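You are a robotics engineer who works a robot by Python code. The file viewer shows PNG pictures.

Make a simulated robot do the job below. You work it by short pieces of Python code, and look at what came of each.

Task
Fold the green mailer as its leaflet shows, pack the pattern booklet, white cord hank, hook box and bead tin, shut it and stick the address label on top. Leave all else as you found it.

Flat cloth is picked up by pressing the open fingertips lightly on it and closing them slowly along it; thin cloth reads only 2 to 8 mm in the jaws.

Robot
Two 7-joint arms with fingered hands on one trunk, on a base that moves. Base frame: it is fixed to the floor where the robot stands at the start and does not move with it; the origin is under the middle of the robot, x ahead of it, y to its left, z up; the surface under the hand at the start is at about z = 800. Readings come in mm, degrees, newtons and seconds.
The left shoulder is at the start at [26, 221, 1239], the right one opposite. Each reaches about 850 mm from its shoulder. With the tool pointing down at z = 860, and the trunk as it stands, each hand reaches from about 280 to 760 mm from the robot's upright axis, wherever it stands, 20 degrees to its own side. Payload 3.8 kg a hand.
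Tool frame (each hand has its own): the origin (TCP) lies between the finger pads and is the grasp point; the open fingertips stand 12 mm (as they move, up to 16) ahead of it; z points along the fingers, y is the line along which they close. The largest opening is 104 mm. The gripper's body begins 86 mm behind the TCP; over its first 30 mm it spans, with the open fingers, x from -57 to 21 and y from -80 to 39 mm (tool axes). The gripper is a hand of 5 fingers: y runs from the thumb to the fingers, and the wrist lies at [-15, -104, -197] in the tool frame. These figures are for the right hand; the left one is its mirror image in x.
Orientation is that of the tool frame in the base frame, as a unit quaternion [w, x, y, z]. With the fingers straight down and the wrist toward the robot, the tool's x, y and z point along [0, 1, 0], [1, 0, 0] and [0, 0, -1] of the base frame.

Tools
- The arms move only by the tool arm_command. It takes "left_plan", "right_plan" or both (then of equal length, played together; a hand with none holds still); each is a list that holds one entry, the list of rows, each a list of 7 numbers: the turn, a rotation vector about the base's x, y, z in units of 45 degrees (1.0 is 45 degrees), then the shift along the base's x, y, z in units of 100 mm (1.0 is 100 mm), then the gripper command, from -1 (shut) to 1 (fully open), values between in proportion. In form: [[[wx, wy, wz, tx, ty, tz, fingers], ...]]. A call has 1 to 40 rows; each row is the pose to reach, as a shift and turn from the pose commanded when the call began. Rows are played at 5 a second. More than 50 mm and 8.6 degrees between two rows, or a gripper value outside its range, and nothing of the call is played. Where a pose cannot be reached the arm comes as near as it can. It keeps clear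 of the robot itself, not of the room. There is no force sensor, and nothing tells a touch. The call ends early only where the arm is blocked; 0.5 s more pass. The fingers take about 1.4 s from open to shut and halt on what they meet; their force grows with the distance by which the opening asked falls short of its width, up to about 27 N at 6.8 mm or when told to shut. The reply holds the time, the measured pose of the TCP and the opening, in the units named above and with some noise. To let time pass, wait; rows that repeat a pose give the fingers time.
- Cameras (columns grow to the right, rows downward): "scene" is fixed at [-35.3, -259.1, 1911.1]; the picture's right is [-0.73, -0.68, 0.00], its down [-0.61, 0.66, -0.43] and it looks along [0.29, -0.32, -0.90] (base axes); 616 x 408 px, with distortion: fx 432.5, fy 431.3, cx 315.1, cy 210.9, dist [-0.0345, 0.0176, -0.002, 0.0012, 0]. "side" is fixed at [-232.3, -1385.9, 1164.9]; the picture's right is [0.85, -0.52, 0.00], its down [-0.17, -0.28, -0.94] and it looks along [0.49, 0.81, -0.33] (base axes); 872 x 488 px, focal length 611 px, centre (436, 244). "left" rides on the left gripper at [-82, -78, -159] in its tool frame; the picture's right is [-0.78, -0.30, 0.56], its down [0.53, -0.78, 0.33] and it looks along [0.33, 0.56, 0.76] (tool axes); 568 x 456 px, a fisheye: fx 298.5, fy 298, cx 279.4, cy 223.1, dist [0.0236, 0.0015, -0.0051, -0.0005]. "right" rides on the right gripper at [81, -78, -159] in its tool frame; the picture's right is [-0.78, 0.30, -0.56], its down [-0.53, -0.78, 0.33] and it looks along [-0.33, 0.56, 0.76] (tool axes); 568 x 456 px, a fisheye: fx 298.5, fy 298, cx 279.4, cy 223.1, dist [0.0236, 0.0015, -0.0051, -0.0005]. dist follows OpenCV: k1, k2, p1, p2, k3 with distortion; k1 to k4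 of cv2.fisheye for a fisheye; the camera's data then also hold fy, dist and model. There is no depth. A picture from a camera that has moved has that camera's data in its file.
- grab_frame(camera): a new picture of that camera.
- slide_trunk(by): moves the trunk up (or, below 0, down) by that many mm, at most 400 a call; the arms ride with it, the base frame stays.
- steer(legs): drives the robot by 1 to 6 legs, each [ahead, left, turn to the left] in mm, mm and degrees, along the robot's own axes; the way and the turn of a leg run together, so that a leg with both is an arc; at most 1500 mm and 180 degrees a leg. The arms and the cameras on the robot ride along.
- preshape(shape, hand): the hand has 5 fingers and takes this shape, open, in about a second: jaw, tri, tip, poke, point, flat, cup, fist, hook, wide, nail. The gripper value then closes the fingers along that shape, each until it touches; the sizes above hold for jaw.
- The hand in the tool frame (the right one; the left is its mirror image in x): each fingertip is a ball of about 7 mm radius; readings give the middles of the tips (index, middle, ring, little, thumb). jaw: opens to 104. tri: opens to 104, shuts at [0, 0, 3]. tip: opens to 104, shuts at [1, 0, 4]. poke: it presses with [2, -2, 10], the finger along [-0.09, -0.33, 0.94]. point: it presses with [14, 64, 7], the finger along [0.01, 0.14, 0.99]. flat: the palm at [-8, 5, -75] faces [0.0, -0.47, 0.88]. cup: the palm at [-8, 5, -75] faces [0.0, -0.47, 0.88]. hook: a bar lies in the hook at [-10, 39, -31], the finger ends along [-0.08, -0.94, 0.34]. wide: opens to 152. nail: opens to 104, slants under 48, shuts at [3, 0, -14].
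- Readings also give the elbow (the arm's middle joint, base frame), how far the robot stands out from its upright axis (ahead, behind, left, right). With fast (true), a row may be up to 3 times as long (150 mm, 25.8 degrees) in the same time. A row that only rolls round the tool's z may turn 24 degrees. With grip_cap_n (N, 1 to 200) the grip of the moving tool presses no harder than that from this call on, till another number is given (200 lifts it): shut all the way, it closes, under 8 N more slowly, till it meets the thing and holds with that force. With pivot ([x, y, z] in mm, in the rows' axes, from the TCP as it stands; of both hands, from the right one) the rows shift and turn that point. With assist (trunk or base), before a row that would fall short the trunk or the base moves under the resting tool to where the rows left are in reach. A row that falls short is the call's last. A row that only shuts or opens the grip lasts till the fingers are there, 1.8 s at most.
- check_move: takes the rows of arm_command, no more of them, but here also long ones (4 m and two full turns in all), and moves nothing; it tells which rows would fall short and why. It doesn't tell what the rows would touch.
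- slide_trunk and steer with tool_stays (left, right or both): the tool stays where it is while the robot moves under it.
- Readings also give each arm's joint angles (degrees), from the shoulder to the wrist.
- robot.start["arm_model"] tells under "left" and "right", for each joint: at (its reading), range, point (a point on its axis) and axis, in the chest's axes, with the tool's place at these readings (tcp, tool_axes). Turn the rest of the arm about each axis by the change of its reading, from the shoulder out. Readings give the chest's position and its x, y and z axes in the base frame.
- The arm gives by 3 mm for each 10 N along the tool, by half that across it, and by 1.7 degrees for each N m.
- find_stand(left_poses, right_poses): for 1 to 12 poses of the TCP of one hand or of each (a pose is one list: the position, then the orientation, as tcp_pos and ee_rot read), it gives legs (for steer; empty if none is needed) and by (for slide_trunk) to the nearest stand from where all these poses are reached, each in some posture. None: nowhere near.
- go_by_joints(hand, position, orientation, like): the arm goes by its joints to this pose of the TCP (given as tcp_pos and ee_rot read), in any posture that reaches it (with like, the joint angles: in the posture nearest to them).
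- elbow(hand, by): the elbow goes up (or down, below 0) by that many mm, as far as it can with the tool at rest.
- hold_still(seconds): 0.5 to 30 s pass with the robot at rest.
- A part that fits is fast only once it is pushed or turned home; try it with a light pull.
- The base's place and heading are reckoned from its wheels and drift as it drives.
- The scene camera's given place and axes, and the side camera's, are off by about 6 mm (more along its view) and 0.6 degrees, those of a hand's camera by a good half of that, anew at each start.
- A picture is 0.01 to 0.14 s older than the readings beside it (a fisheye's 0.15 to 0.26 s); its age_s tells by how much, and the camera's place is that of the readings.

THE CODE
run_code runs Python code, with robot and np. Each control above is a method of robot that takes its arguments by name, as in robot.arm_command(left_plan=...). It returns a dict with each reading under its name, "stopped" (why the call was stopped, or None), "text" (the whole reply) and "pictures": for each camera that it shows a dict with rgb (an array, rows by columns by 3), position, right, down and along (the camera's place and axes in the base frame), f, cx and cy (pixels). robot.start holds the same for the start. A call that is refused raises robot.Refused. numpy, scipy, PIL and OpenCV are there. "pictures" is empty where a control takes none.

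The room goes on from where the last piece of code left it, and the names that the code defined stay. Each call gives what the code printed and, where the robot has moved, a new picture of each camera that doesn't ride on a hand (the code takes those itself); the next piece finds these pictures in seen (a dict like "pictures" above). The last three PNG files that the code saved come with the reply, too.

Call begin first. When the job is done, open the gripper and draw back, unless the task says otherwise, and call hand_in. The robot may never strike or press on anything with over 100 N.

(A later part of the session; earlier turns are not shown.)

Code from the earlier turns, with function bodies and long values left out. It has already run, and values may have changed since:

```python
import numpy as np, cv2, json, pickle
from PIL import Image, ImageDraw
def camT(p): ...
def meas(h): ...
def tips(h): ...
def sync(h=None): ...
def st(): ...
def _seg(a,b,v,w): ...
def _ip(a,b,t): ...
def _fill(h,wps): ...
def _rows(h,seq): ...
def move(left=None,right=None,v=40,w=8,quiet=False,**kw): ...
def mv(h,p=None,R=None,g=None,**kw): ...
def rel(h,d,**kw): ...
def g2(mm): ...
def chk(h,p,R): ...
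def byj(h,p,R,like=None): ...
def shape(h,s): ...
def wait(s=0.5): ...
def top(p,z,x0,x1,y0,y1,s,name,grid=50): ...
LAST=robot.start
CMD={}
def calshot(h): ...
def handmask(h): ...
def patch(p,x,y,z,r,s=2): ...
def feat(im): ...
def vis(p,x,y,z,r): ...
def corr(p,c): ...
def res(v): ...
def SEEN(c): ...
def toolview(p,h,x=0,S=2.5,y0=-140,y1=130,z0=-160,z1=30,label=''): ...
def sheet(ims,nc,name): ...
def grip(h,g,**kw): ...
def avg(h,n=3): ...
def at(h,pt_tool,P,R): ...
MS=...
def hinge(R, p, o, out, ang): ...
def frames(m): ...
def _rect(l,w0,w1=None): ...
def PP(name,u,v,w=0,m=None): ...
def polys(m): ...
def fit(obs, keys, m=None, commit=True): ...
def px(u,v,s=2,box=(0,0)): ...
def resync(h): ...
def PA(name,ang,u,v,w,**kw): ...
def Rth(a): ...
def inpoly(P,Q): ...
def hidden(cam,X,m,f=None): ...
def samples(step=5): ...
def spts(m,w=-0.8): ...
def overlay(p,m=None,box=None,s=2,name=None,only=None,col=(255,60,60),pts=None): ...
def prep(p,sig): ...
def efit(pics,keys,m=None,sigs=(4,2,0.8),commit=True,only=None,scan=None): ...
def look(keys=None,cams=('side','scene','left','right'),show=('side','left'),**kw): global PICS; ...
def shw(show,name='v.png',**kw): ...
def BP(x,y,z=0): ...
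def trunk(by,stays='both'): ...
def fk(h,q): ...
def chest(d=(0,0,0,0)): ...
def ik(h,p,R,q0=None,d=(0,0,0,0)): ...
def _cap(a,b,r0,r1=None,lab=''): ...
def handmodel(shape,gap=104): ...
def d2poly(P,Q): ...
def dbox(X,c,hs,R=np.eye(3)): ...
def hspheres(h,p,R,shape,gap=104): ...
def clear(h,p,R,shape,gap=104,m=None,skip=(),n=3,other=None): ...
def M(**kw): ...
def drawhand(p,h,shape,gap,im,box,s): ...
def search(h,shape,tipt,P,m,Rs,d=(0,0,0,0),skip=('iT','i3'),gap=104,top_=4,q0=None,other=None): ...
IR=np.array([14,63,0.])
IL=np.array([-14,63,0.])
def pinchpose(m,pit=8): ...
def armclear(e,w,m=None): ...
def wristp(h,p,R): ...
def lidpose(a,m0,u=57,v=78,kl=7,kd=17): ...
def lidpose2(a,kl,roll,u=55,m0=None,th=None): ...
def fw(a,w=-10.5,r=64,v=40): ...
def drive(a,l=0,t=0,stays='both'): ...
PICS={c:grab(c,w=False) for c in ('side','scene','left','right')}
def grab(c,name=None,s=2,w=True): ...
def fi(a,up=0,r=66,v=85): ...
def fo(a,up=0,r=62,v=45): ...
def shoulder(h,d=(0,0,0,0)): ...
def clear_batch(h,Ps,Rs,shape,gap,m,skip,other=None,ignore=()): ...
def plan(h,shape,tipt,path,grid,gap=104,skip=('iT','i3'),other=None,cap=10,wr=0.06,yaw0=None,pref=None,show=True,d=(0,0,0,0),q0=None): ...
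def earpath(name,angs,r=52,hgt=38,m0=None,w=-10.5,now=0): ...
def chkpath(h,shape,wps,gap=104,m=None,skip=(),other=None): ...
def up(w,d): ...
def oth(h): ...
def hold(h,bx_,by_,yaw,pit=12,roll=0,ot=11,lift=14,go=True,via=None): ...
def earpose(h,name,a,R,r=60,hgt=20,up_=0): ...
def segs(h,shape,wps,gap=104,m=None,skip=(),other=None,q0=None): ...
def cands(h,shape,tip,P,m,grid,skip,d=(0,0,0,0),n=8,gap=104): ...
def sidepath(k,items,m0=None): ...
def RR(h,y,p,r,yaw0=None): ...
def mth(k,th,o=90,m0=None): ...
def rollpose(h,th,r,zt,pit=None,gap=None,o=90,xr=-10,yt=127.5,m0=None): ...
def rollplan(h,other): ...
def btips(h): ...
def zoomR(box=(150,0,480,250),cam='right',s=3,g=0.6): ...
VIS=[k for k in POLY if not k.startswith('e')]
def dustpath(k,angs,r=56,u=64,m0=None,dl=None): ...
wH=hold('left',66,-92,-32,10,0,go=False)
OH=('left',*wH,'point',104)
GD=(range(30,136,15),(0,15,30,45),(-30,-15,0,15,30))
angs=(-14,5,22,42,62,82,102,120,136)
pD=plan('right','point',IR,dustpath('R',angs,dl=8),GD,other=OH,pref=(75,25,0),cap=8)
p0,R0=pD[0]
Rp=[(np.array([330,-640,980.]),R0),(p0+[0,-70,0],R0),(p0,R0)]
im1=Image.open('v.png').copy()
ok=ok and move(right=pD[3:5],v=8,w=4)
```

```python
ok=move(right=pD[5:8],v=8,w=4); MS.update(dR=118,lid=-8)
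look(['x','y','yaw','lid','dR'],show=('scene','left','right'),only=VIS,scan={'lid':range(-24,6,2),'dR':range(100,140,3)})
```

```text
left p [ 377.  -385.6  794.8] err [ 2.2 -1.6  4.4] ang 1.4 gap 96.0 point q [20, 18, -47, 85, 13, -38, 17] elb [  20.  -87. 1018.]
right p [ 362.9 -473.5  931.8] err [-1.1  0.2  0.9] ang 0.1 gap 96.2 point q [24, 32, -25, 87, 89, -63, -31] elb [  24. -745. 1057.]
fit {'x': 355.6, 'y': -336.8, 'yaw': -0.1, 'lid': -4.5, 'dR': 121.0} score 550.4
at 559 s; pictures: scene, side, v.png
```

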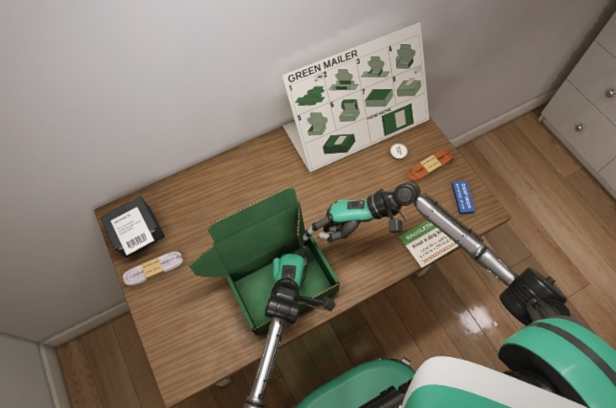

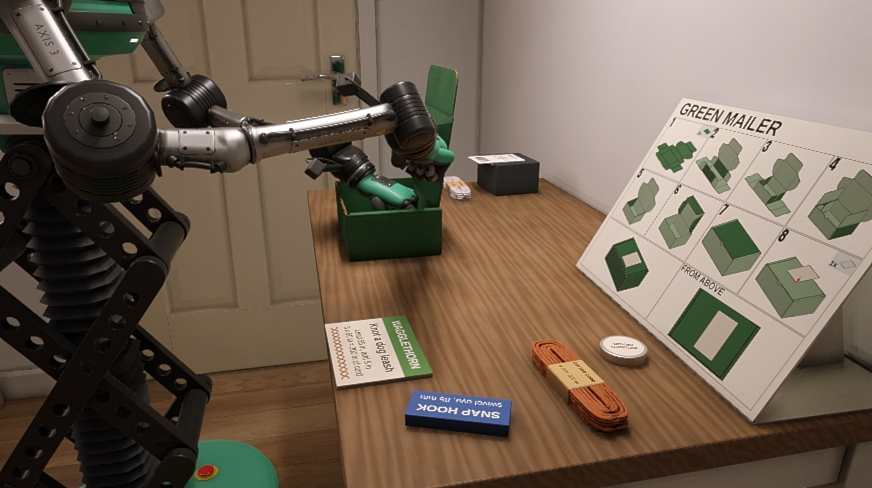

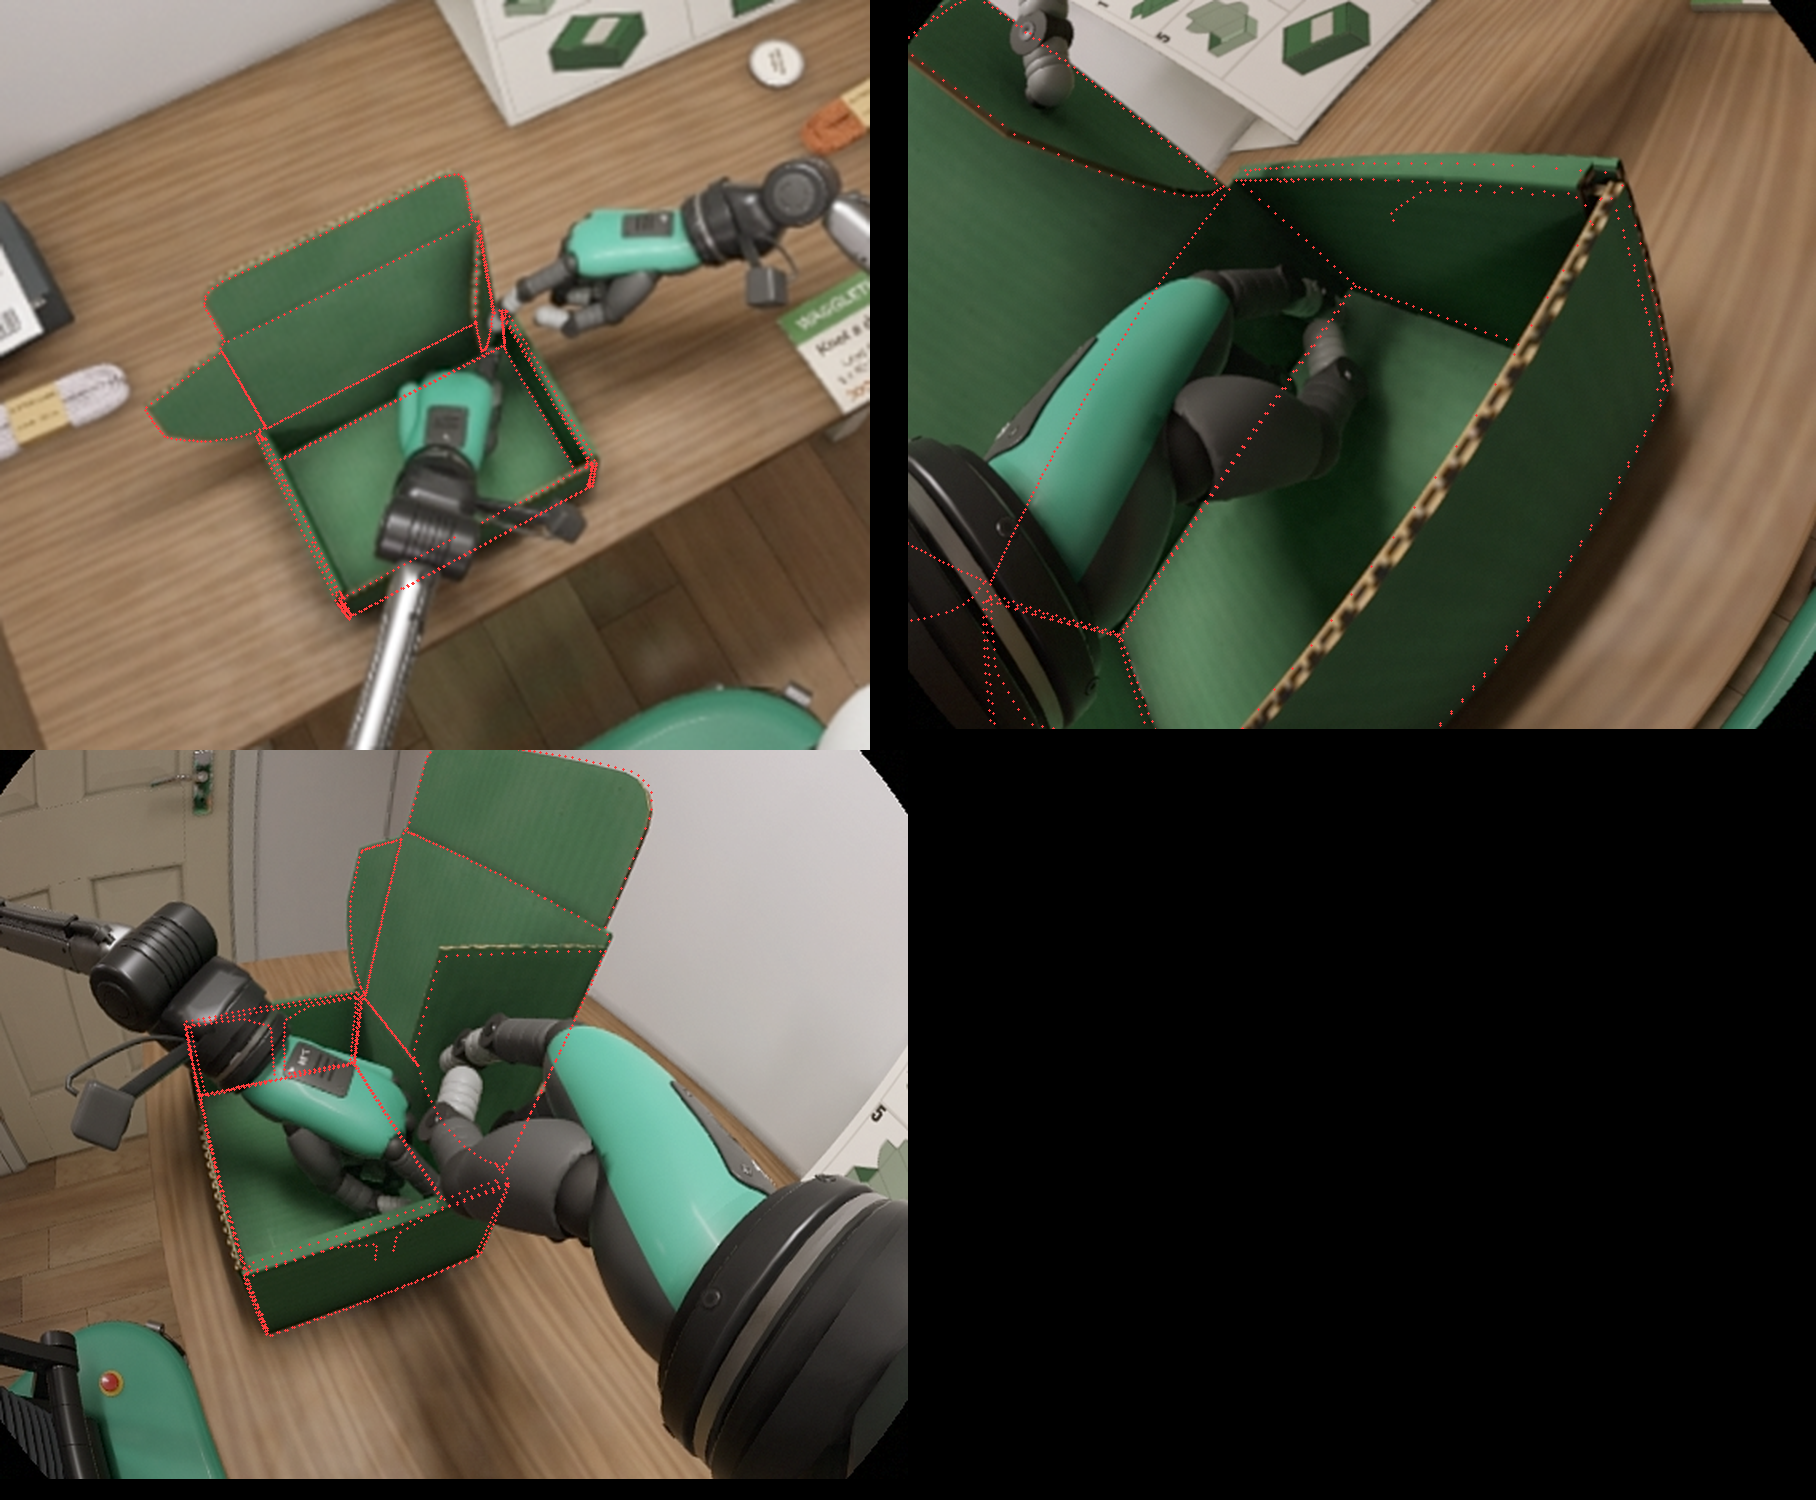

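```python
def dustpose(h,a,R,r=56,u=64,m0=None):
    k='R' if h=='right' else 'L'; P=dustpath(k,(a,),r,u,m0)[0][0]; return (at(h,IR if h=='right' else IL,P,R),R)
R_=pD[-1][1]; m0=M(lid=-9)
move(right=[dustpose('right',133,R_,m0=m0)],v=6,quiet=True); MS['dR']=133
look(['lid','dR'],cams=('scene','left','right'),show=('right',),only=VIS); im1=Image.open('v.png').copy()
move(right=[dustpose('right',a,R_,m0=m0) for a in (120,100,72)],v=12,quiet=True); MS['dR']=92
look(['x','y','yaw','lid','dR'],show=('left',),only=VIS); sheet([im1,Image.open('v.png').copy()],2,'v.png')
```

```text
fit {'lid': -8.2, 'dR': 131.5} score 424.5
fit {'x': 356.4, 'y': -335.7, 'yaw': -0.2, 'lid': -8.1, 'dR': 92.5} score 541.1
at 563 s; pictures: scene, side, v.png
```

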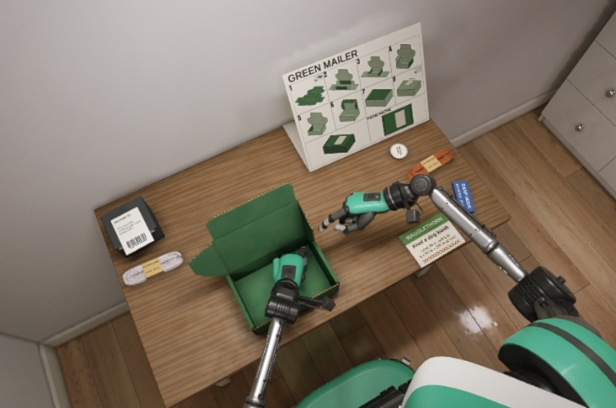

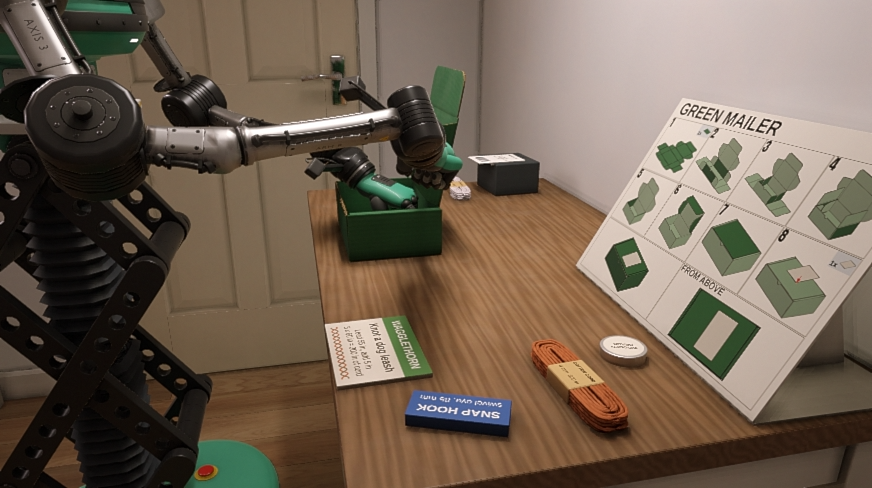

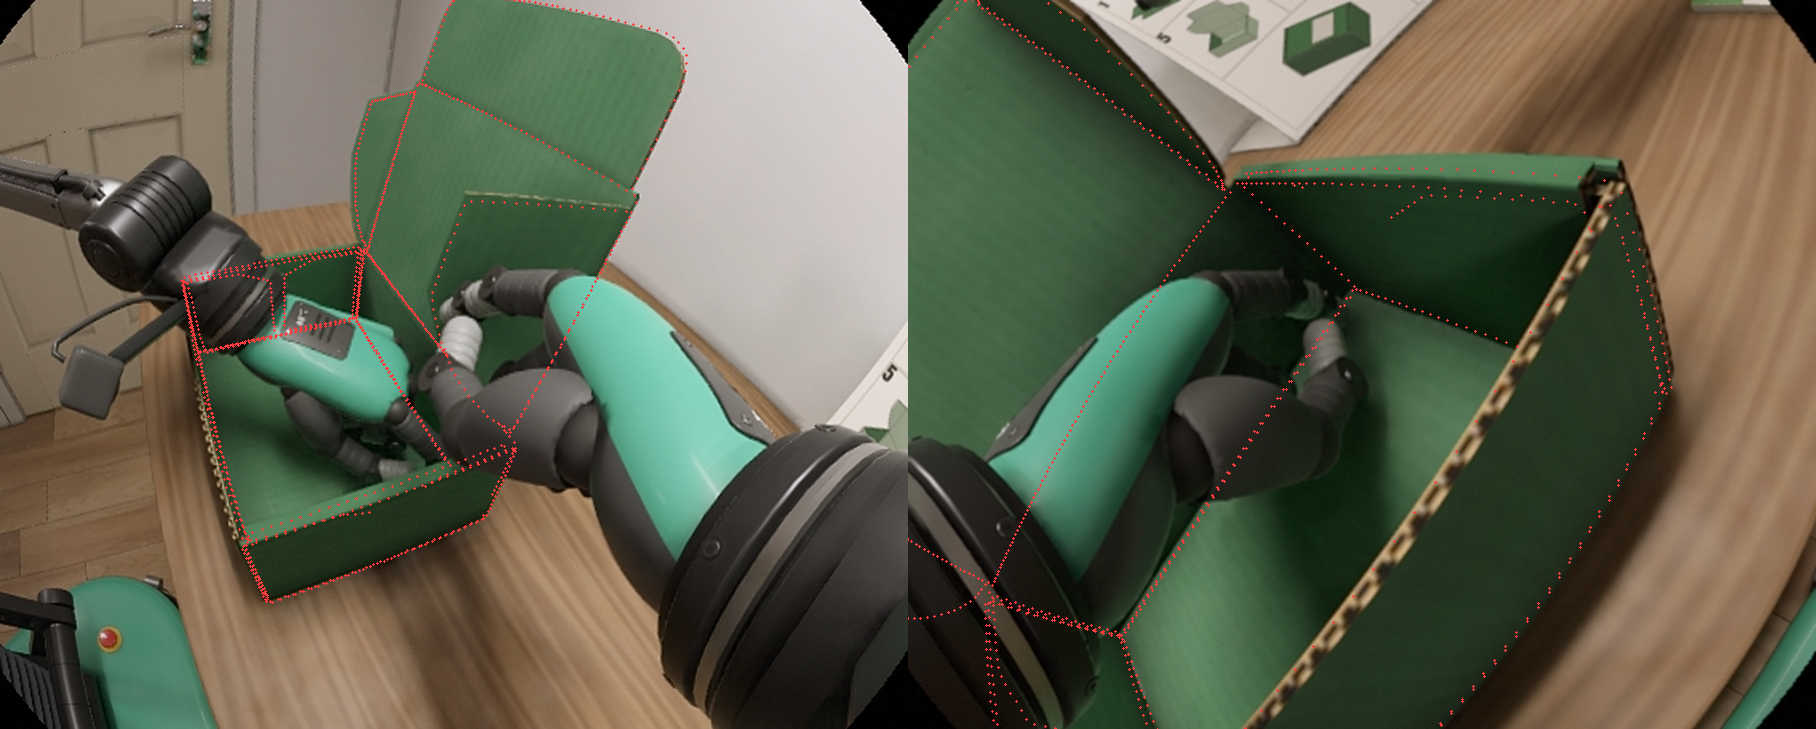

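```python
wH=hold('right',66,92,32,10,0,go=False); OH=('right',*wH,'point',104)
MS['lid']=-9
pDL=plan('left','point',IL,dustpath('L',angs,dl=8),GD,other=OH,pref=(60,15,20),cap=8)
p0,R0=pDL[0]
Lp=[up(CMD['left'],[-5,5,25]),up(CMD['left'],[-70,30,115]),(np.array([280,-130,950.]),RR('left',40,5,15)),(p0+[-50,75,10],R0),(p0+[0,65,0],R0),(p0,R0)]
segs('left','point',Lp,other=oth('left'))
Rp=[up(CMD['right'],[-30,-30,10]),(np.array([270,-520,935.]),RR('right',35,10,10)),(wH[0]+[-60,-30,125],wH[1]),up(wH,[-6,-3,25]),up(wH,[-1,0,8])]
segs('right','point',Rp,other=('left',*Lp[2],'point',104))
```

```text
hold [(3.3, 'table', 'iT'), (6.4, 'Bk', 'i2'), (13.3, 'iL', 'i2')] [18, -1, -40, 76, 3, -43, 9] 0
[45, 0, 30] (-3.1, 'dL', 'i2') [48, 25, -12, 45, 72, -89, -44] e0 (187.9, 'dL')
[45, 0, 30] (3.9, 'dL', 'i2') [40, 28, -10, 58, 74, -91, -39] e0 (187.4, 'dL')
[45, 0, 30] (6.0, 'dL', 'i2') [35, 30, -8, 65, 75, -91, -37] e0 (189.8, 'dL')
[45, 15, 30] (7.6, 'dL', 'i2') [25, 27, 1, 69, 83, -86, -48] e0 (204.8, 'dL')
[45, 15, 30] (9.6, 'dL', 'i2') [21, 27, 1, 75, 83, -85, -45] e0 (210.7, 'dL')
[45, 15, 30] (10.6, 'dL', 'i2') [19, 26, 1, 79, 82, -84, -43] e0 (216.8, 'dL')
[45, 15, 30] (10.7, 'dL', 'i2') [18, 25, 0, 82, 81, -83, -41] e0 (216.6, 'table')
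[45, 15, 30] (9.6, 'dL', 'i2') [19, 24, -2, 82, 80, -82, -40] e0 (214.7, 'table')
[45, 15, 30] (7.8, 'dL', 'i2') [20, 22, -3, 81, 79, -81, -39] e0 (199.3, 'lid')
  [370, -379, 815] (-0.7, 'base', 'iT') [20, 20, -47, 90, 14, -44, 17] e0 (81.7, 'F')
  [305, -354, 905] (16.0, 'Bk', 'iT') [13, 30, -43, 118, 15, -59, 22] e0 (186.7, 'F')
  [280, -130, 950] (48.1, 'F', 't2') [-5, 39, 8, 114, 73, -76, -25] e0 (276.0, 'dL')
  [386, -49, 941] (54.0, 'dL', 'iT') [38, 33, -4, 55, 75, -96, -45] e0 (260.4, 'dL')
  [436, -59, 931] (42.3, 'dL', 'iT') [58, 27, -10, 25, 69, -91, -57] e0 (232.7, 'dL')
  [436, -124, 931] (3.2, 'dL', 'tT') [47, 24, -9, 45, 70, -90, -45] e0 (180.8, 'dL')
  [335, -550, 940] (26.9, 'dR', 'iT') [16, 41, -16, 90, 97, -67, -36] e0 (231.9, 'booklet')
  [270, -520, 935] (50.5, 'dR', 'iT') [-8, 37, -8, 126, 52, -60, -8] e0 (269.5, 'dR')
  [317, -319, 924] (40.4, 'dR', 'l1') [14, 10, -42, 110, 5, -67, 15] e0 (175.7, 'dR')
  [371, -292, 824] (9.3, 'Bk', 'iT') [19, 3, -43, 82, 4, -47, 14] e0 (90.4, 'F')
  [376, -289, 807] (3.6, 'Bk', 'iT') [20, 2, -43, 78, 4, -44, 14] e0 (73.0, 'F')
at 563 s; pictures: none, as the robot has not moved
```

```python
Lp[4]=(p0+[-6,42,0],R0)
ok=move(left=Lp[:3],right=[Rp[0]],v=25,quiet=True)
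ok=ok and move(left=Lp[3:5],right=Rp[1:],v=25,quiet=True)
ok=ok and move(left=Lp[5:],right=[up(wH,[-1,0,-9])],v=10,quiet=True); print(btips('right')[0])
ok=ok and move(left=pDL[1:5],v=8,w=4,quiet=True); MS.update(dL=57,lid=0)
look(['x','y','yaw','lid','dL','dR'],show=('right',),only=VIS); im1=Image.open('v.png').copy()
if ok and 45<MS['dL']<70:
    move(left=pDL[5:8],v=8,w=4); MS.update(dL=120,lid=-5)
    look(['x','y','yaw','lid','dL'],show=('left',),only=VIS); sheet([im1,Image.open('v.png').copy()],2,'v.png')
```

```text
[65.3 95.2  4.6]
fit {'x': 352.9, 'y': -335.5, 'yaw': -0.5, 'lid': 4.0, 'dL': 52.6, 'dR': 92.7} score 533.2
left p [ 365.9 -197.9  931.4] err [1.4 0.8 1.3] ang 0.4 gap 0.0 point q [24, 43, -26, 82, 103, -64, -40] elb [  23.   34. 1086.]
right p [ 375.6 -285.2  794.4] err [-0.8  3.3  4. ] ang 1.1 gap 96.3 point q [23, 5, -50, 76, 4, -40, 21] elb [  32. -597. 1016.]
fit {'x': 353.3, 'y': -333.8, 'yaw': -0.8, 'lid': -5.9, 'dL': 127.4} score 568.9
at 581 s; pictures: scene, side, v.png
```

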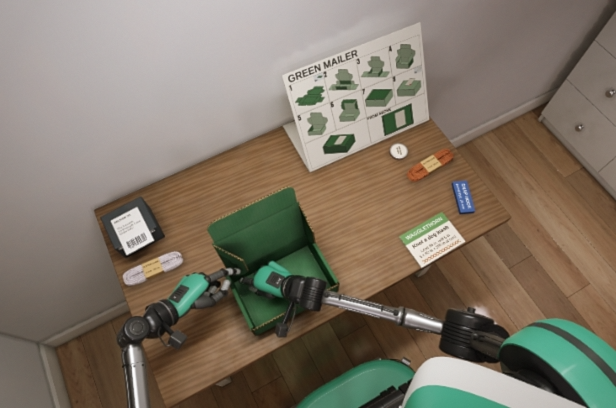

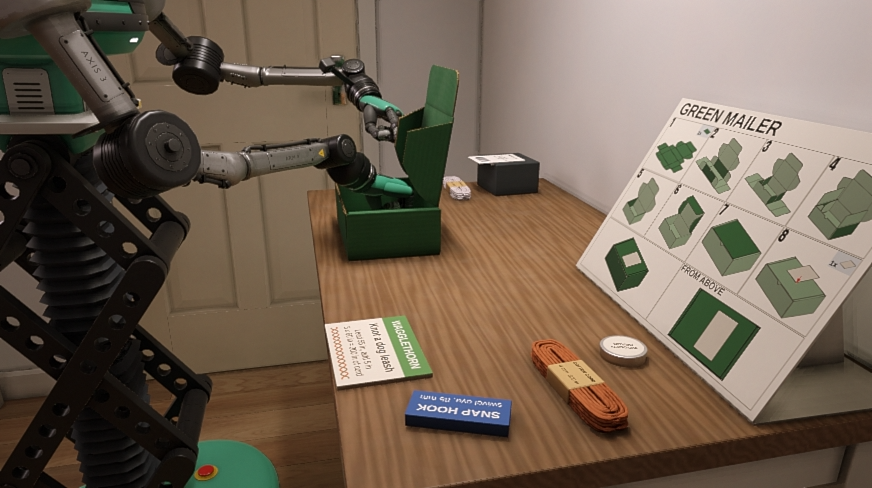

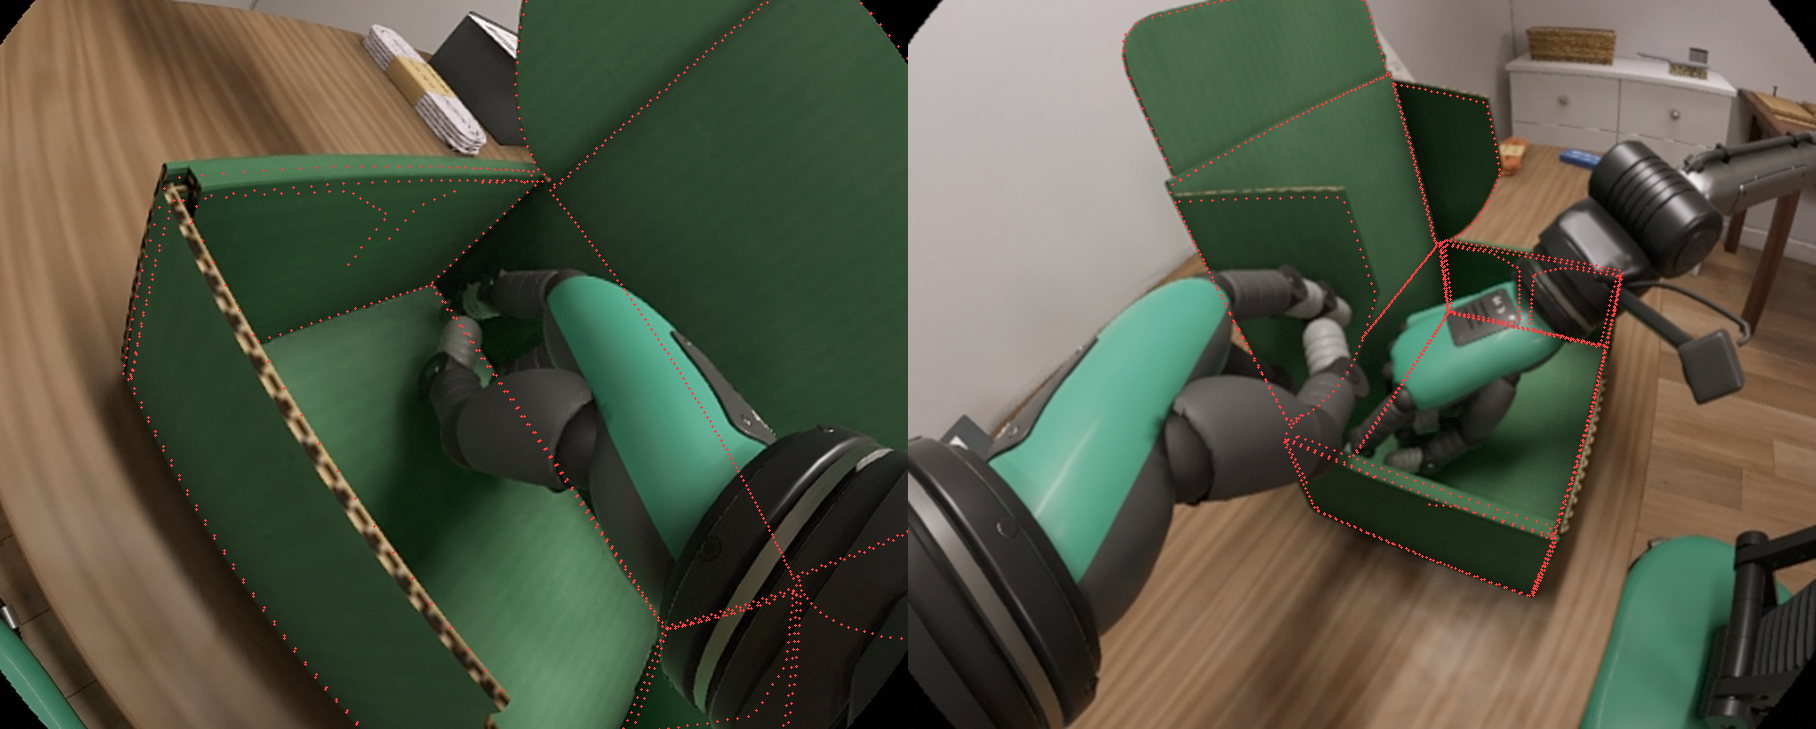

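```python
nrm=frames(MS)['dL'][0][:,2]
move(left=[up(CMD['left'],nrm*7)],v=5,quiet=True); MS['dL']=133
look(['lid','dL'],cams=('scene','left','right'),show=('left',),only=VIS)
move(left=[pDL[7],pDL[6],pDL[4],up(pDL[4],[-20,30,0])],v=14,quiet=True); MS['dL']=93
# left camera in front of the box
Lv=(np.array([275,-150,990.]),RR('left',25,25,0))
segs('left','point',[Lv],other=oth('left'))
move(left=[Lv],quiet=True)
look(['x','y','yaw','lid','dL','dR'],show=('side','scene','left','right'),only=VIS)
```

```text
fit {'lid': -9.1, 'dL': 132.7} score 461.1
  [275, -150, 990] (53.0, 'dL', 'iT') [-25, 18, 17, 137, 50, -55, -26] e0 (297.4, 'oL')
fit {'x': 354.1, 'y': -334.1, 'yaw': -0.8, 'lid': -6.4, 'dL': 93.9, 'dR': 92.2} score 623.1
at 587 s; pictures: scene, side, v.png
```

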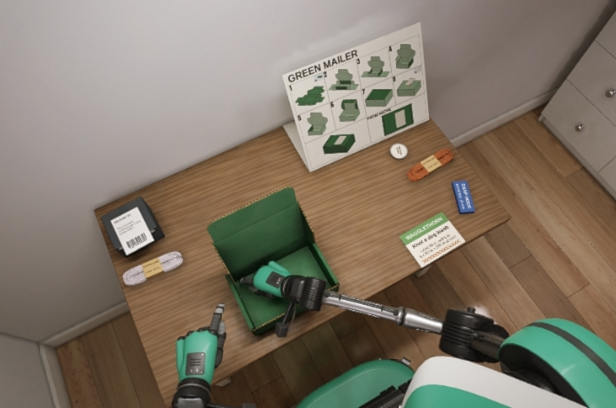

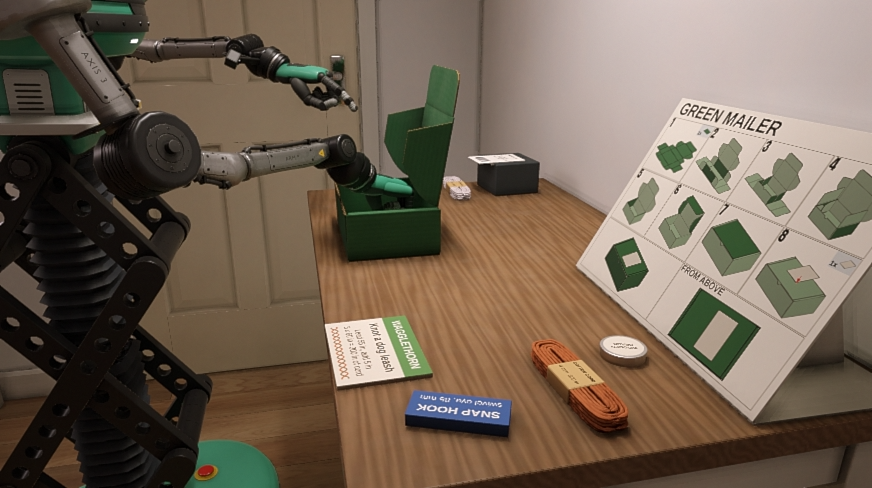

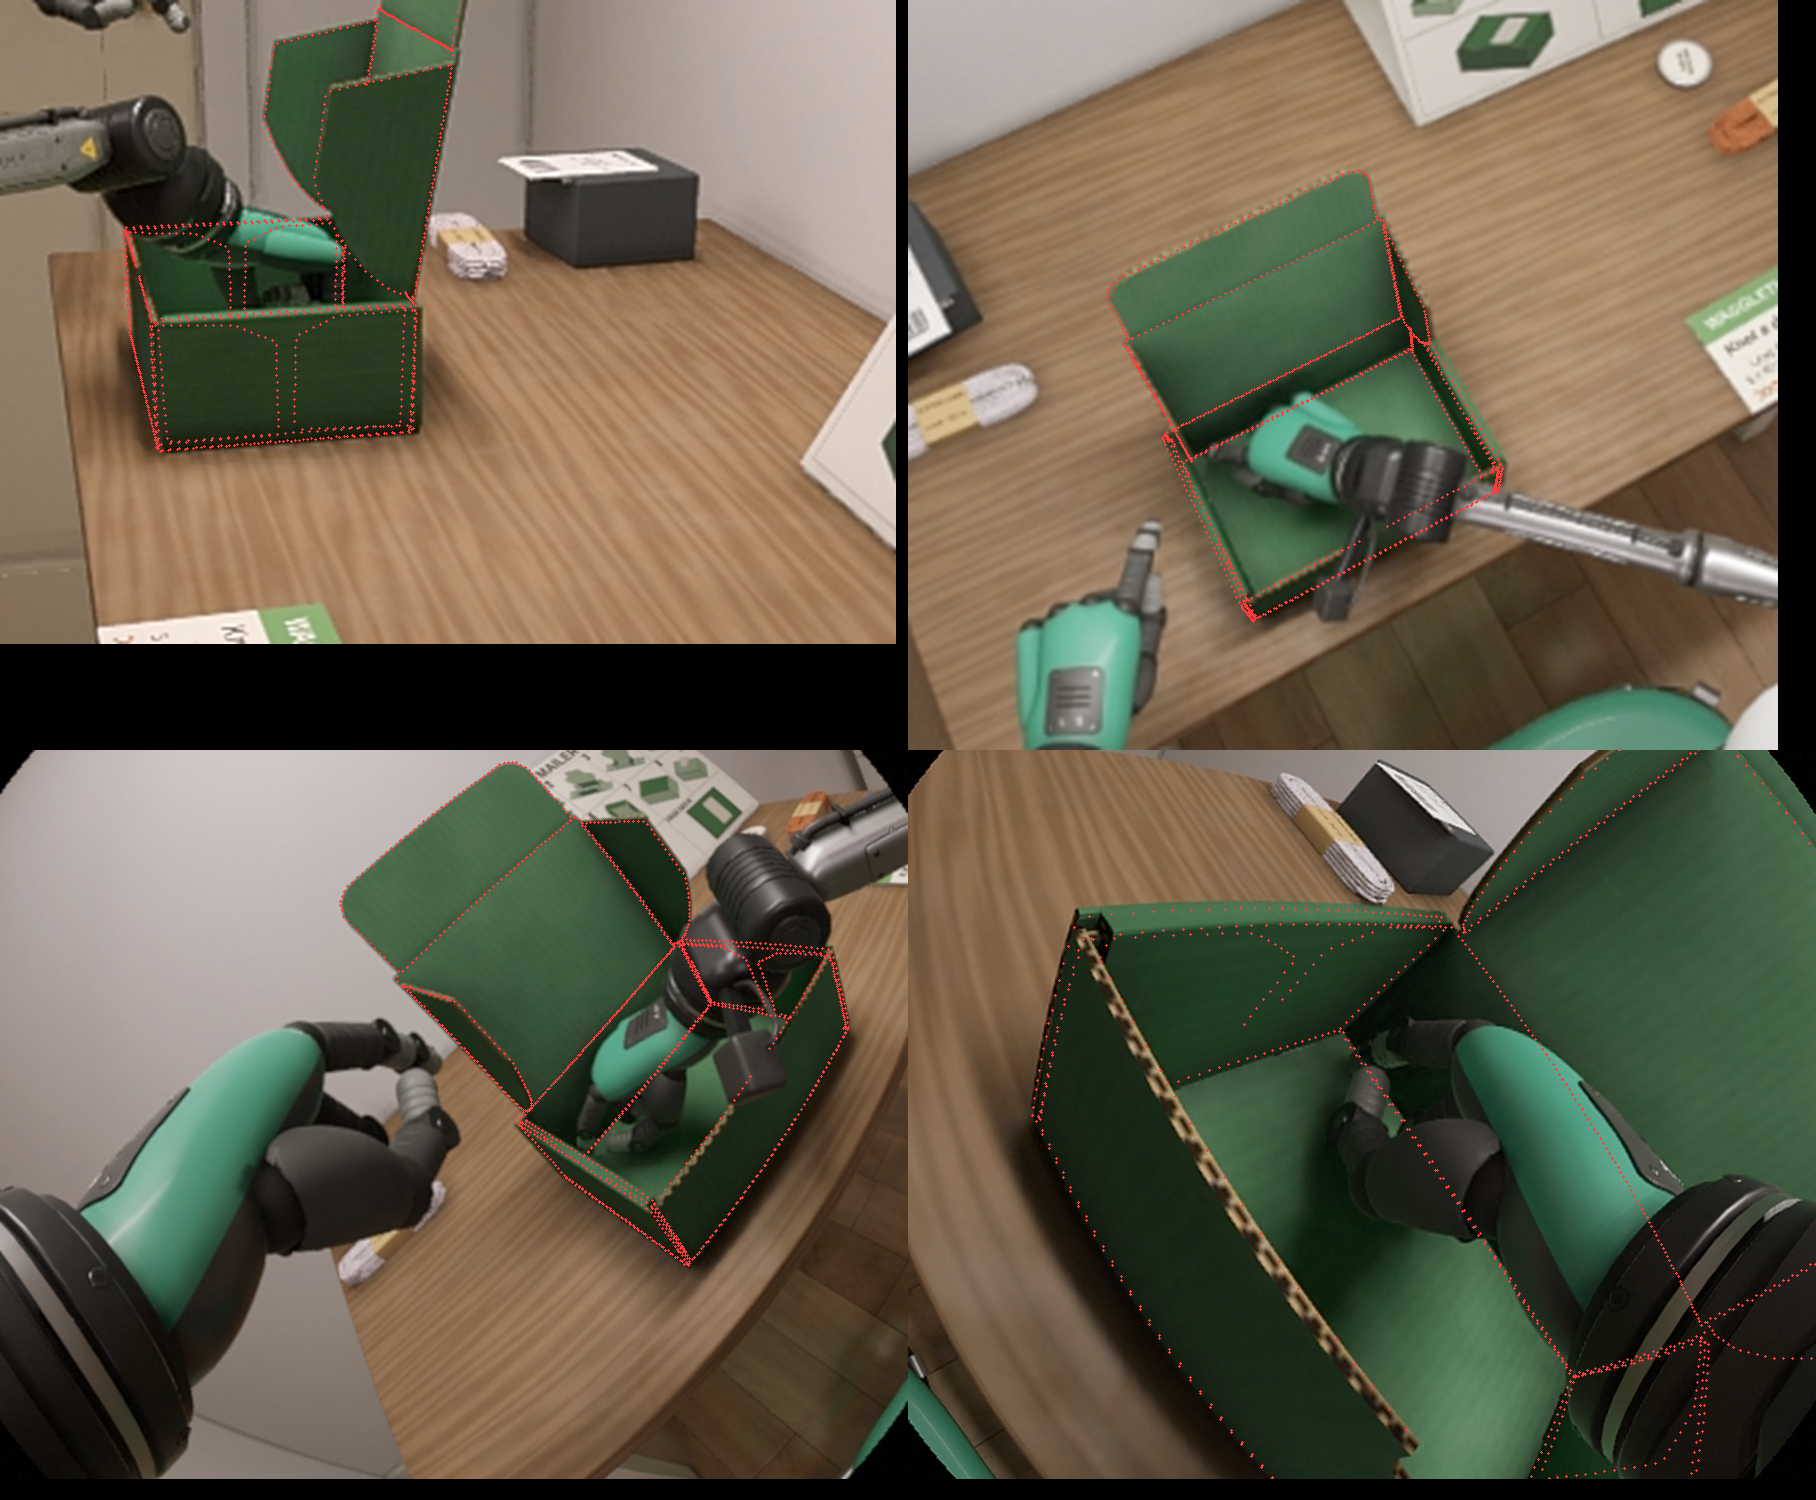

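```python
TP=[(-6.4,0,5),(-8,3,22),(-16,20,25),(-25,40,25),(-30,60,15),(-33,80,5),(-35,100,-5)]
def tuckpose(h,lam,tau,dl,v,r=32):
    m=M(lid=lam,tuck=tau); pit=m['Bk']-90+lam+tau+dl; R=RR(h,0,pit,0)
    return PP('tuck',r,v,-1.5,m)-R@[0,0,3],R,m,pit
for v in (45,65):
  for d in ((0,0,0,0),(0,0,0,80)):
    q=None; print('v',v,d)
    for t in TP:
        p,R,m,pit=tuckpose('left',*t,v); q,e,pts=ik('left',p,R,q,d)
        c=[x for x in clear('left',p,R,'jaw',3,m,(),6,oth('left')) if x[1]!='tuck']
        print(t,int(pit),p.round().astype(int).tolist(),c[:2],q.round().astype(int).tolist(),'e%d'%e,pts[3].round().astype(int).tolist())
print(LAST['trunk travel left (down, up)'])
```

```text
v 45 (0, 0, 0, 0)
(-6.4, 0, 5) -3 [463, -291, 1062] [(23.6, 'lid', 'tT'), (47.8, 'dL', 'rT')] [62, 25, -53, 90, 37, -88, 45] e0 [155, -51, 1161]
(-8, 3, 22) 14 [465, -291, 1062] [(20.8, 'lid', 'tT'), (49.6, 'dL', 'rT')] [55, 32, -55, 104, 20, -78, 55] e0 [125, -20, 1137]
(-16, 20, 25) 26 [480, -291, 1056] [(20.3, 'lid', 'tT'), (49.9, 'dL', 'rT')] [50, 34, -57, 106, 5, -69, 62] e0 [110, -11, 1122]
(-25, 40, 25) 37 [495, -291, 1046] [(20.3, 'lid', 'tT'), (48.9, 'dL', 'rT')] [46, 34, -59, 104, -12, -61, 71] e0 [96, -11, 1106]
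(-30, 60, 15) 42 [498, -291, 1037] [(21.9, 'lid', 'tT'), (44.2, 'dL', 'lT')] [43, 34, -60, 103, -22, -58, 76] e0 [88, -12, 1097]
(-33, 80, 5) 49 [497, -291, 1026] [(23.3, 'lid', 'tT'), (34.8, 'dL', 'lT')] [40, 34, -62, 101, -36, -55, 86] e0 [77, -14, 1085]
(-35, 100, -5) 57 [495, -291, 1015] [(5.5, 'o:wrist', 'cam'), (21.6, 'lid', 'tT')] [37, 33, -64, 97, -53, -55, 98] e0 [69, -18, 1076]
v 45 (0, 0, 0, 80)
(-6.4, 0, 5) -3 [463, -291, 1062] [(23.6, 'lid', 'tT'), (47.8, 'dL', 'rT')] [41, 11, -32, 87, 13, -86, 30] e0 [109, -112, 1152]
(-8, 3, 22) 14 [465, -291, 1062] [(20.8, 'lid', 'tT'), (49.6, 'dL', 'rT')] [32, 19, -37, 100, 1, -71, 40] e0 [69, -78, 1127]
(-16, 20, 25) 26 [480, -291, 1056] [(20.3, 'lid', 'tT'), (49.9, 'dL', 'rT')] [27, 20, -38, 100, -11, -59, 47] e0 [48, -72, 1116]
(-25, 40, 25) 37 [495, -291, 1046] [(20.3, 'lid', 'tT'), (48.9, 'dL', 'rT')] [23, 19, -38, 96, -28, -46, 58] e0 [30, -77, 1104]
(-30, 60, 15) 42 [498, -291, 1037] [(21.9, 'lid', 'tT'), (44.2, 'dL', 'lT')] [20, 17, -38, 93, -40, -40, 66] e0 [19, -84, 1098]
(-33, 80, 5) 49 [497, -291, 1026] [(23.3, 'lid', 'tT'), (34.8, 'dL', 'lT')] [17, 16, -38, 89, -59, -36, 82] e0 [7, -89, 1091]
(-35, 100, -5) 57 [495, -291, 1015] [(5.5, 'o:wrist', 'cam'), (21.6, 'lid', 'tT')] [19, 18, -44, 83, -80, -39, 106] e0 [12, -82, 1095]
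v 65 (0, 0, 0, 0)
(-6.4, 0, 5) -3 [463, -271, 1062] [(23.6, 'lid', 'tT'), (38.2, 'dL', 'rT')] [56, 24, -43, 91, 32, -91, 39] e0 [144, -56, 1137]
(-8, 3, 22) 14 [465, -271, 1062] [(20.8, 'lid', 'tT'), (40.3, 'dL', 'rT')] [47, 30, -45, 105, 17, -79, 47] e0 [109, -25, 1110]
(-16, 20, 25) 26 [480, -271, 1056] [(20.3, 'lid', 'tT'), (40.6, 'dL', 'rT')] [42, 32, -47, 107, 3, -68, 53] e0 [89, -16, 1096]
(-25, 40, 25) 37 [495, -271, 1046] [(20.3, 'lid', 'tT'), (39.7, 'dL', 'rT')] [37, 33, -49, 106, -13, -58, 63] e0 [73, -14, 1082]
(-30, 60, 15) 42 [498, -271, 1037] [(21.9, 'lid', 'tT'), (34.7, 'dL', 'rT')] [34, 33, -49, 104, -23, -53, 69] e0 [63, -16, 1073]
(-33, 80, 5) 49 [497, -271, 1026] [(23.3, 'lid', 'tT'), (26.8, 'dL', 'rT')] [30, 32, -50, 102, -38, -49, 78] e0 [48, -19, 1060]
(-35, 100, -5) 57 [495, -271, 1015] [(8.0, 'o:wrist', 'cam'), (17.3, 'dL', 'rT')] [27, 31, -51, 98, -56, -47, 93] e0 [38, -23, 1052]
v 65 (0, 0, 0, 80)
(-6.4, 0, 5) -3 [463, -271, 1062] [(23.6, 'lid', 'tT'), (38.2, 'dL', 'rT')] [49, 24, -46, 89, 27, -82, 40] e0 [123, -55, 1187]
(-8, 3, 22) 14 [465, -271, 1062] [(20.8, 'lid', 'tT'), (40.3, 'dL', 'rT')] [40, 30, -48, 101, 10, -69, 50] e0 [85, -26, 1165]
(-16, 20, 25) 26 [480, -271, 1056] [(20.3, 'lid', 'tT'), (40.6, 'dL', 'rT')] [35, 31, -49, 101, -6, -59, 59] e0 [67, -22, 1152]
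(-25, 40, 25) 37 [495, -271, 1046] [(20.3, 'lid', 'tT'), (39.7, 'dL', 'rT')] [30, 30, -49, 97, -25, -49, 70] e0 [51, -29, 1137]
(-30, 60, 15) 42 [498, -271, 1037] [(21.9, 'lid', 'tT'), (34.7, 'dL', 'rT')] [28, 28, -49, 94, -36, -45, 78] e0 [42, -35, 1128]
(-33, 80, 5) 49 [497, -271, 1026] [(23.3, 'lid', 'tT'), (26.8, 'dL', 'rT')] [25, 27, -50, 90, -54, -43, 92] e0 [32, -40, 1120]
(-35, 100, -5) 57 [495, -271, 1015] [(8.0, 'o:wrist', 'cam'), (17.3, 'dL', 'rT')] [25, 27, -55, 84, -72, -46, 110] e0 [32, -45, 1118]
[-353.0, 103.0]
at 587 s; pictures: none, as the robot has not moved
```

```python
wH=hold('right',-48,42,88,12,0,go=False); print(clear('right',*wH,'point',n=6))
Rp=[up(CMD['right'],[-3,-3,25]),(CMD['right'][0]+[-35,-10,60],RR('right',40,5,0)),(wH[0]+[0,0,55],RR('right',75,8,0)),up(wH,[0,0,20]),up(wH,[0,0,8])]
segs('right','point',Rp,other=oth('right'))
OH=('right',*wH,'point',104)
TP[-1]=(-35,100,-8)
for t in TP:
    p,R,m,pit=tuckpose('left',*t,45); print([x for x in clear('left',p,R,'jaw',3,m,(),6,OH) if x[1]!='tuck'][:2])
p0,R0,_,_=tuckpose('left',*TP[0],45)
Lp=[(np.array([340,-220,1110.]),RR('left',10,5,0)),(p0+[8,0,75],R0),(p0,R0)]
segs('left','jaw',Lp,gap=45,other=OH)
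```

```text
hold [(6.9, 'iR', 'flange'), (7.0, 'sR', 'flange'), (7.4, 'oR', 'flange')] [35, 23, -57, 73, 86, -51, -68] 0
[(0.0, 'base', 'iT'), (3.3, 'table', 'iT'), (6.9, 'iR', 'flange'), (7.0, 'sR', 'flange'), (7.4, 'oR', 'flange'), (12.9, 'eFR', 'flange')]
  [373, -292, 815] (-0.7, 'base', 'iT') [24, 6, -49, 81, 6, -46, 20] e0 (80.9, 'F')
  [341, -299, 850] (13.2, 'Bk', 'iT') [25, 11, -51, 91, 17, -57, 13] e0 (107.2, 'dR')
  [318, -354, 852] (14.8, 'F', 't2') [30, 25, -50, 91, 63, -54, -39] e0 (68.5, 'dR')
  [318, -354, 817] (7.0, 'dR', 'flange') [30, 20, -47, 77, 77, -58, -66] e0 (47.4, 'dR')
  [318, -354, 805] (8.0, 'base', 'iT') [30, 19, -47, 75, 78, -57, -68] e0 (46.2, 'dR')
[(23.6, 'lid', 'tT'), (47.8, 'dL', 'rT')]
[(20.8, 'lid', 'tT'), (49.6, 'dL', 'rT')]
[(20.3, 'lid', 'tT'), (49.9, 'dL', 'rT')]
[(20.3, 'lid', 'tT'), (48.9, 'dL', 'rT')]
[(21.9, 'lid', 'tT'), (44.2, 'dL', 'lT')]
[(23.3, 'lid', 'tT'), (34.8, 'dL', 'lT')]
[(22.1, 'lid', 'tT'), (24.2, 'dL', 'lT')]
  [340, -220, 1110] (68.9, 'dL', 'iT') [-44, 122, 46, 130, 63, -51, 71] e0 (290.5, 'tuck')
  [471, -291, 1137] (16.4, 'tuck', 'mT') [-64, 145, 68, 93, 80, -60, 62] e18 (228.2, 'tuck')
  [463, -291, 1062] (15.1, 'tuck', 'l2') [-64, 145, 57, 98, 74, -49, 71] e26 (172.6, 'tuck')
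at 587 s; pictures: none, as the robot has not moved
```

```python
wH=hold('right',-48,44,88,10,0,go=False); Rp[-2:]=[up(wH,[0,0,20]),up(wH,[0,0,8])]
ok=move(right=Rp[:2],v=20,quiet=True)
trunk(60)
ok=ok and move(right=Rp[2:],v=20,quiet=True)
shape('left','tri')
w1=(np.array([365,-170,1050.]),RR('left',20,0,0))
for w in (w1,(np.array([380,-230,1130.]),R0),(p0+[8,0,75],R0)): print(ik('left',*w,[30,20,-30,110,20,-90,20])[:2])
segs('left','jaw',[w1,(np.array([380,-230,1135.]),R0),(p0+[8,0,75],R0),(p0,R0)],gap=45,q0=[20,20,-20,110,30,-80,10])
```

```text
hold [(10.7, 'dR', 'flange'), (12.5, 'iR', 'flange'), (12.5, 'sR', 'flange')] [38, 23, -61, 74, 86, -50, -65] 0
None [-413.0, 43.0] []
left p [ 277.8 -149.9  988.6] err [ 2.8  0.1 -1.4] ang 0.1 gap 0.2 point q [-33, 52, 2, 128, 38, -22, 5] elb [-172.   76. 1175.]
right p [ 341.4 -295.2  849.6] err [ 0.1  3.3 -0.8] ang 0.2 gap 0.2 point q [24, 9, -54, 79, 15, -46, 13] elb [  31. -619. 1083.]
(array([ 15.96574204,  32.57976207, -12.49008461, 114.64919849,
        36.28914551, -81.56431087,   5.28998911]), 0.0018114876506247425)
(array([  34.48893873,   20.2394222 ,  -22.86081365,  112.77184658,
         19.86074617, -104.6657695 ,   28.80083794]), 0.0007576726701603721)
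(array([ 49.95153741,   8.82559807, -29.30987987,  85.88535128,
        15.76896358, -96.07293872,  28.0034876 ]), 0.001720198297949935)
  [365, -170, 1050] (51.1, 'dL', 'iT') [15, 30, -11, 115, 35, -83, 4] e0 (244.0, 'tuck')
  [380, -230, 1135] (52.6, 'dL', 'iT') [35, 19, -22, 113, 19, -106, 28] e0 (267.4, 'tuck')
  [471, -291, 1137] (21.3, 'tuck', 'mT') [50, 10, -30, 86, 17, -96, 29] e0 (214.3, 'tuck')
  [463, -291, 1062] (15.1, 'tuck', 'l2') [42, 11, -32, 86, 14, -88, 30] e0 (160.4, 'tuck')
at 593 s; pictures: scene, side
```

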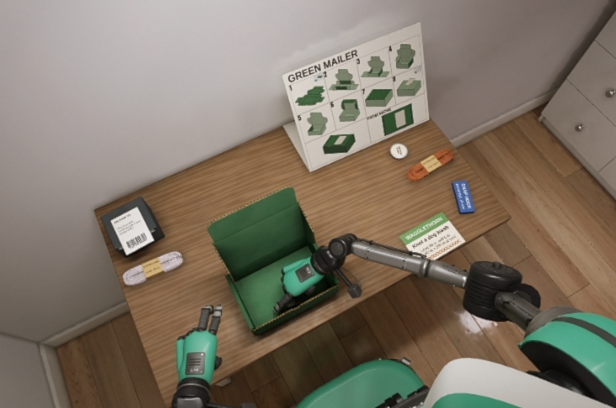

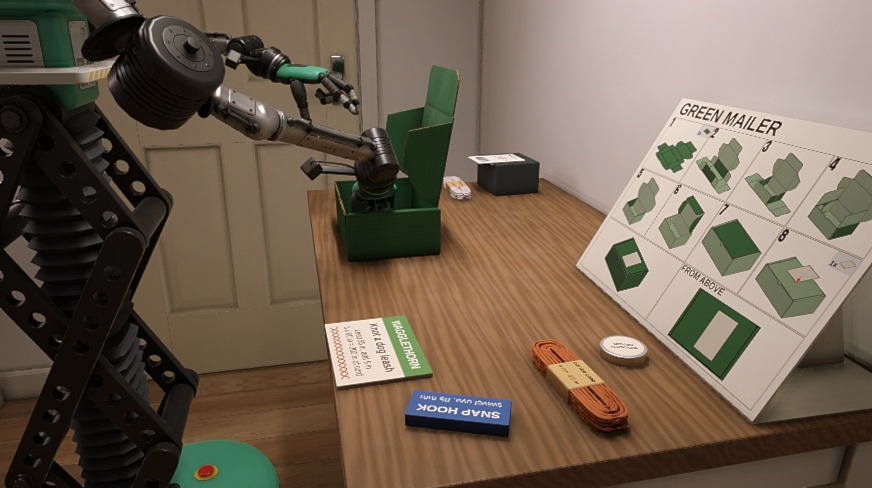

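```python
print(LAST['left_fingertips'])
shape('left','jaw')
ok=move(left=[(*w1,g2(50)),(np.array([380,-230,1135.]),R0),(p0+[8,0,70],R0)],right=[up(wH,[0,0,-9])],v=25)
print(btips('right')[0])
look(['x','y','yaw','lid','tuck'],show=('side','left'),only=VIS)
```

```text
[[-8.8, 58.7, 2.7], [9.2, 56.2, 4.3], [24.9, -8.6, -56.1], [37.6, -9.5, -63.3], [-1.1, -55.4, 2.6]]
left p [ 471.7 -290.9 1131.5] err [ 0.9 -0.3 -0.7] ang 0.3 gap 50.0 jaw q [54, 15, -38, 85, 24, -93, 34] elb [ 148.  -97. 1192.]
right p [ 317.8 -348.9  794.8] err [0.1 3.2 4.4] ang 1.1 gap 0.2 point q [34, 14, -59, 54, 92, -48, -82] elb [  72. -639. 1112.]
[-48.7  46.6   3.3]
fit {'x': 354.6, 'y': -335.2, 'yaw': -0.4, 'lid': -6.0, 'tuck': 1.1} score 606.0
at 598 s; pictures: scene, side, v.png
```

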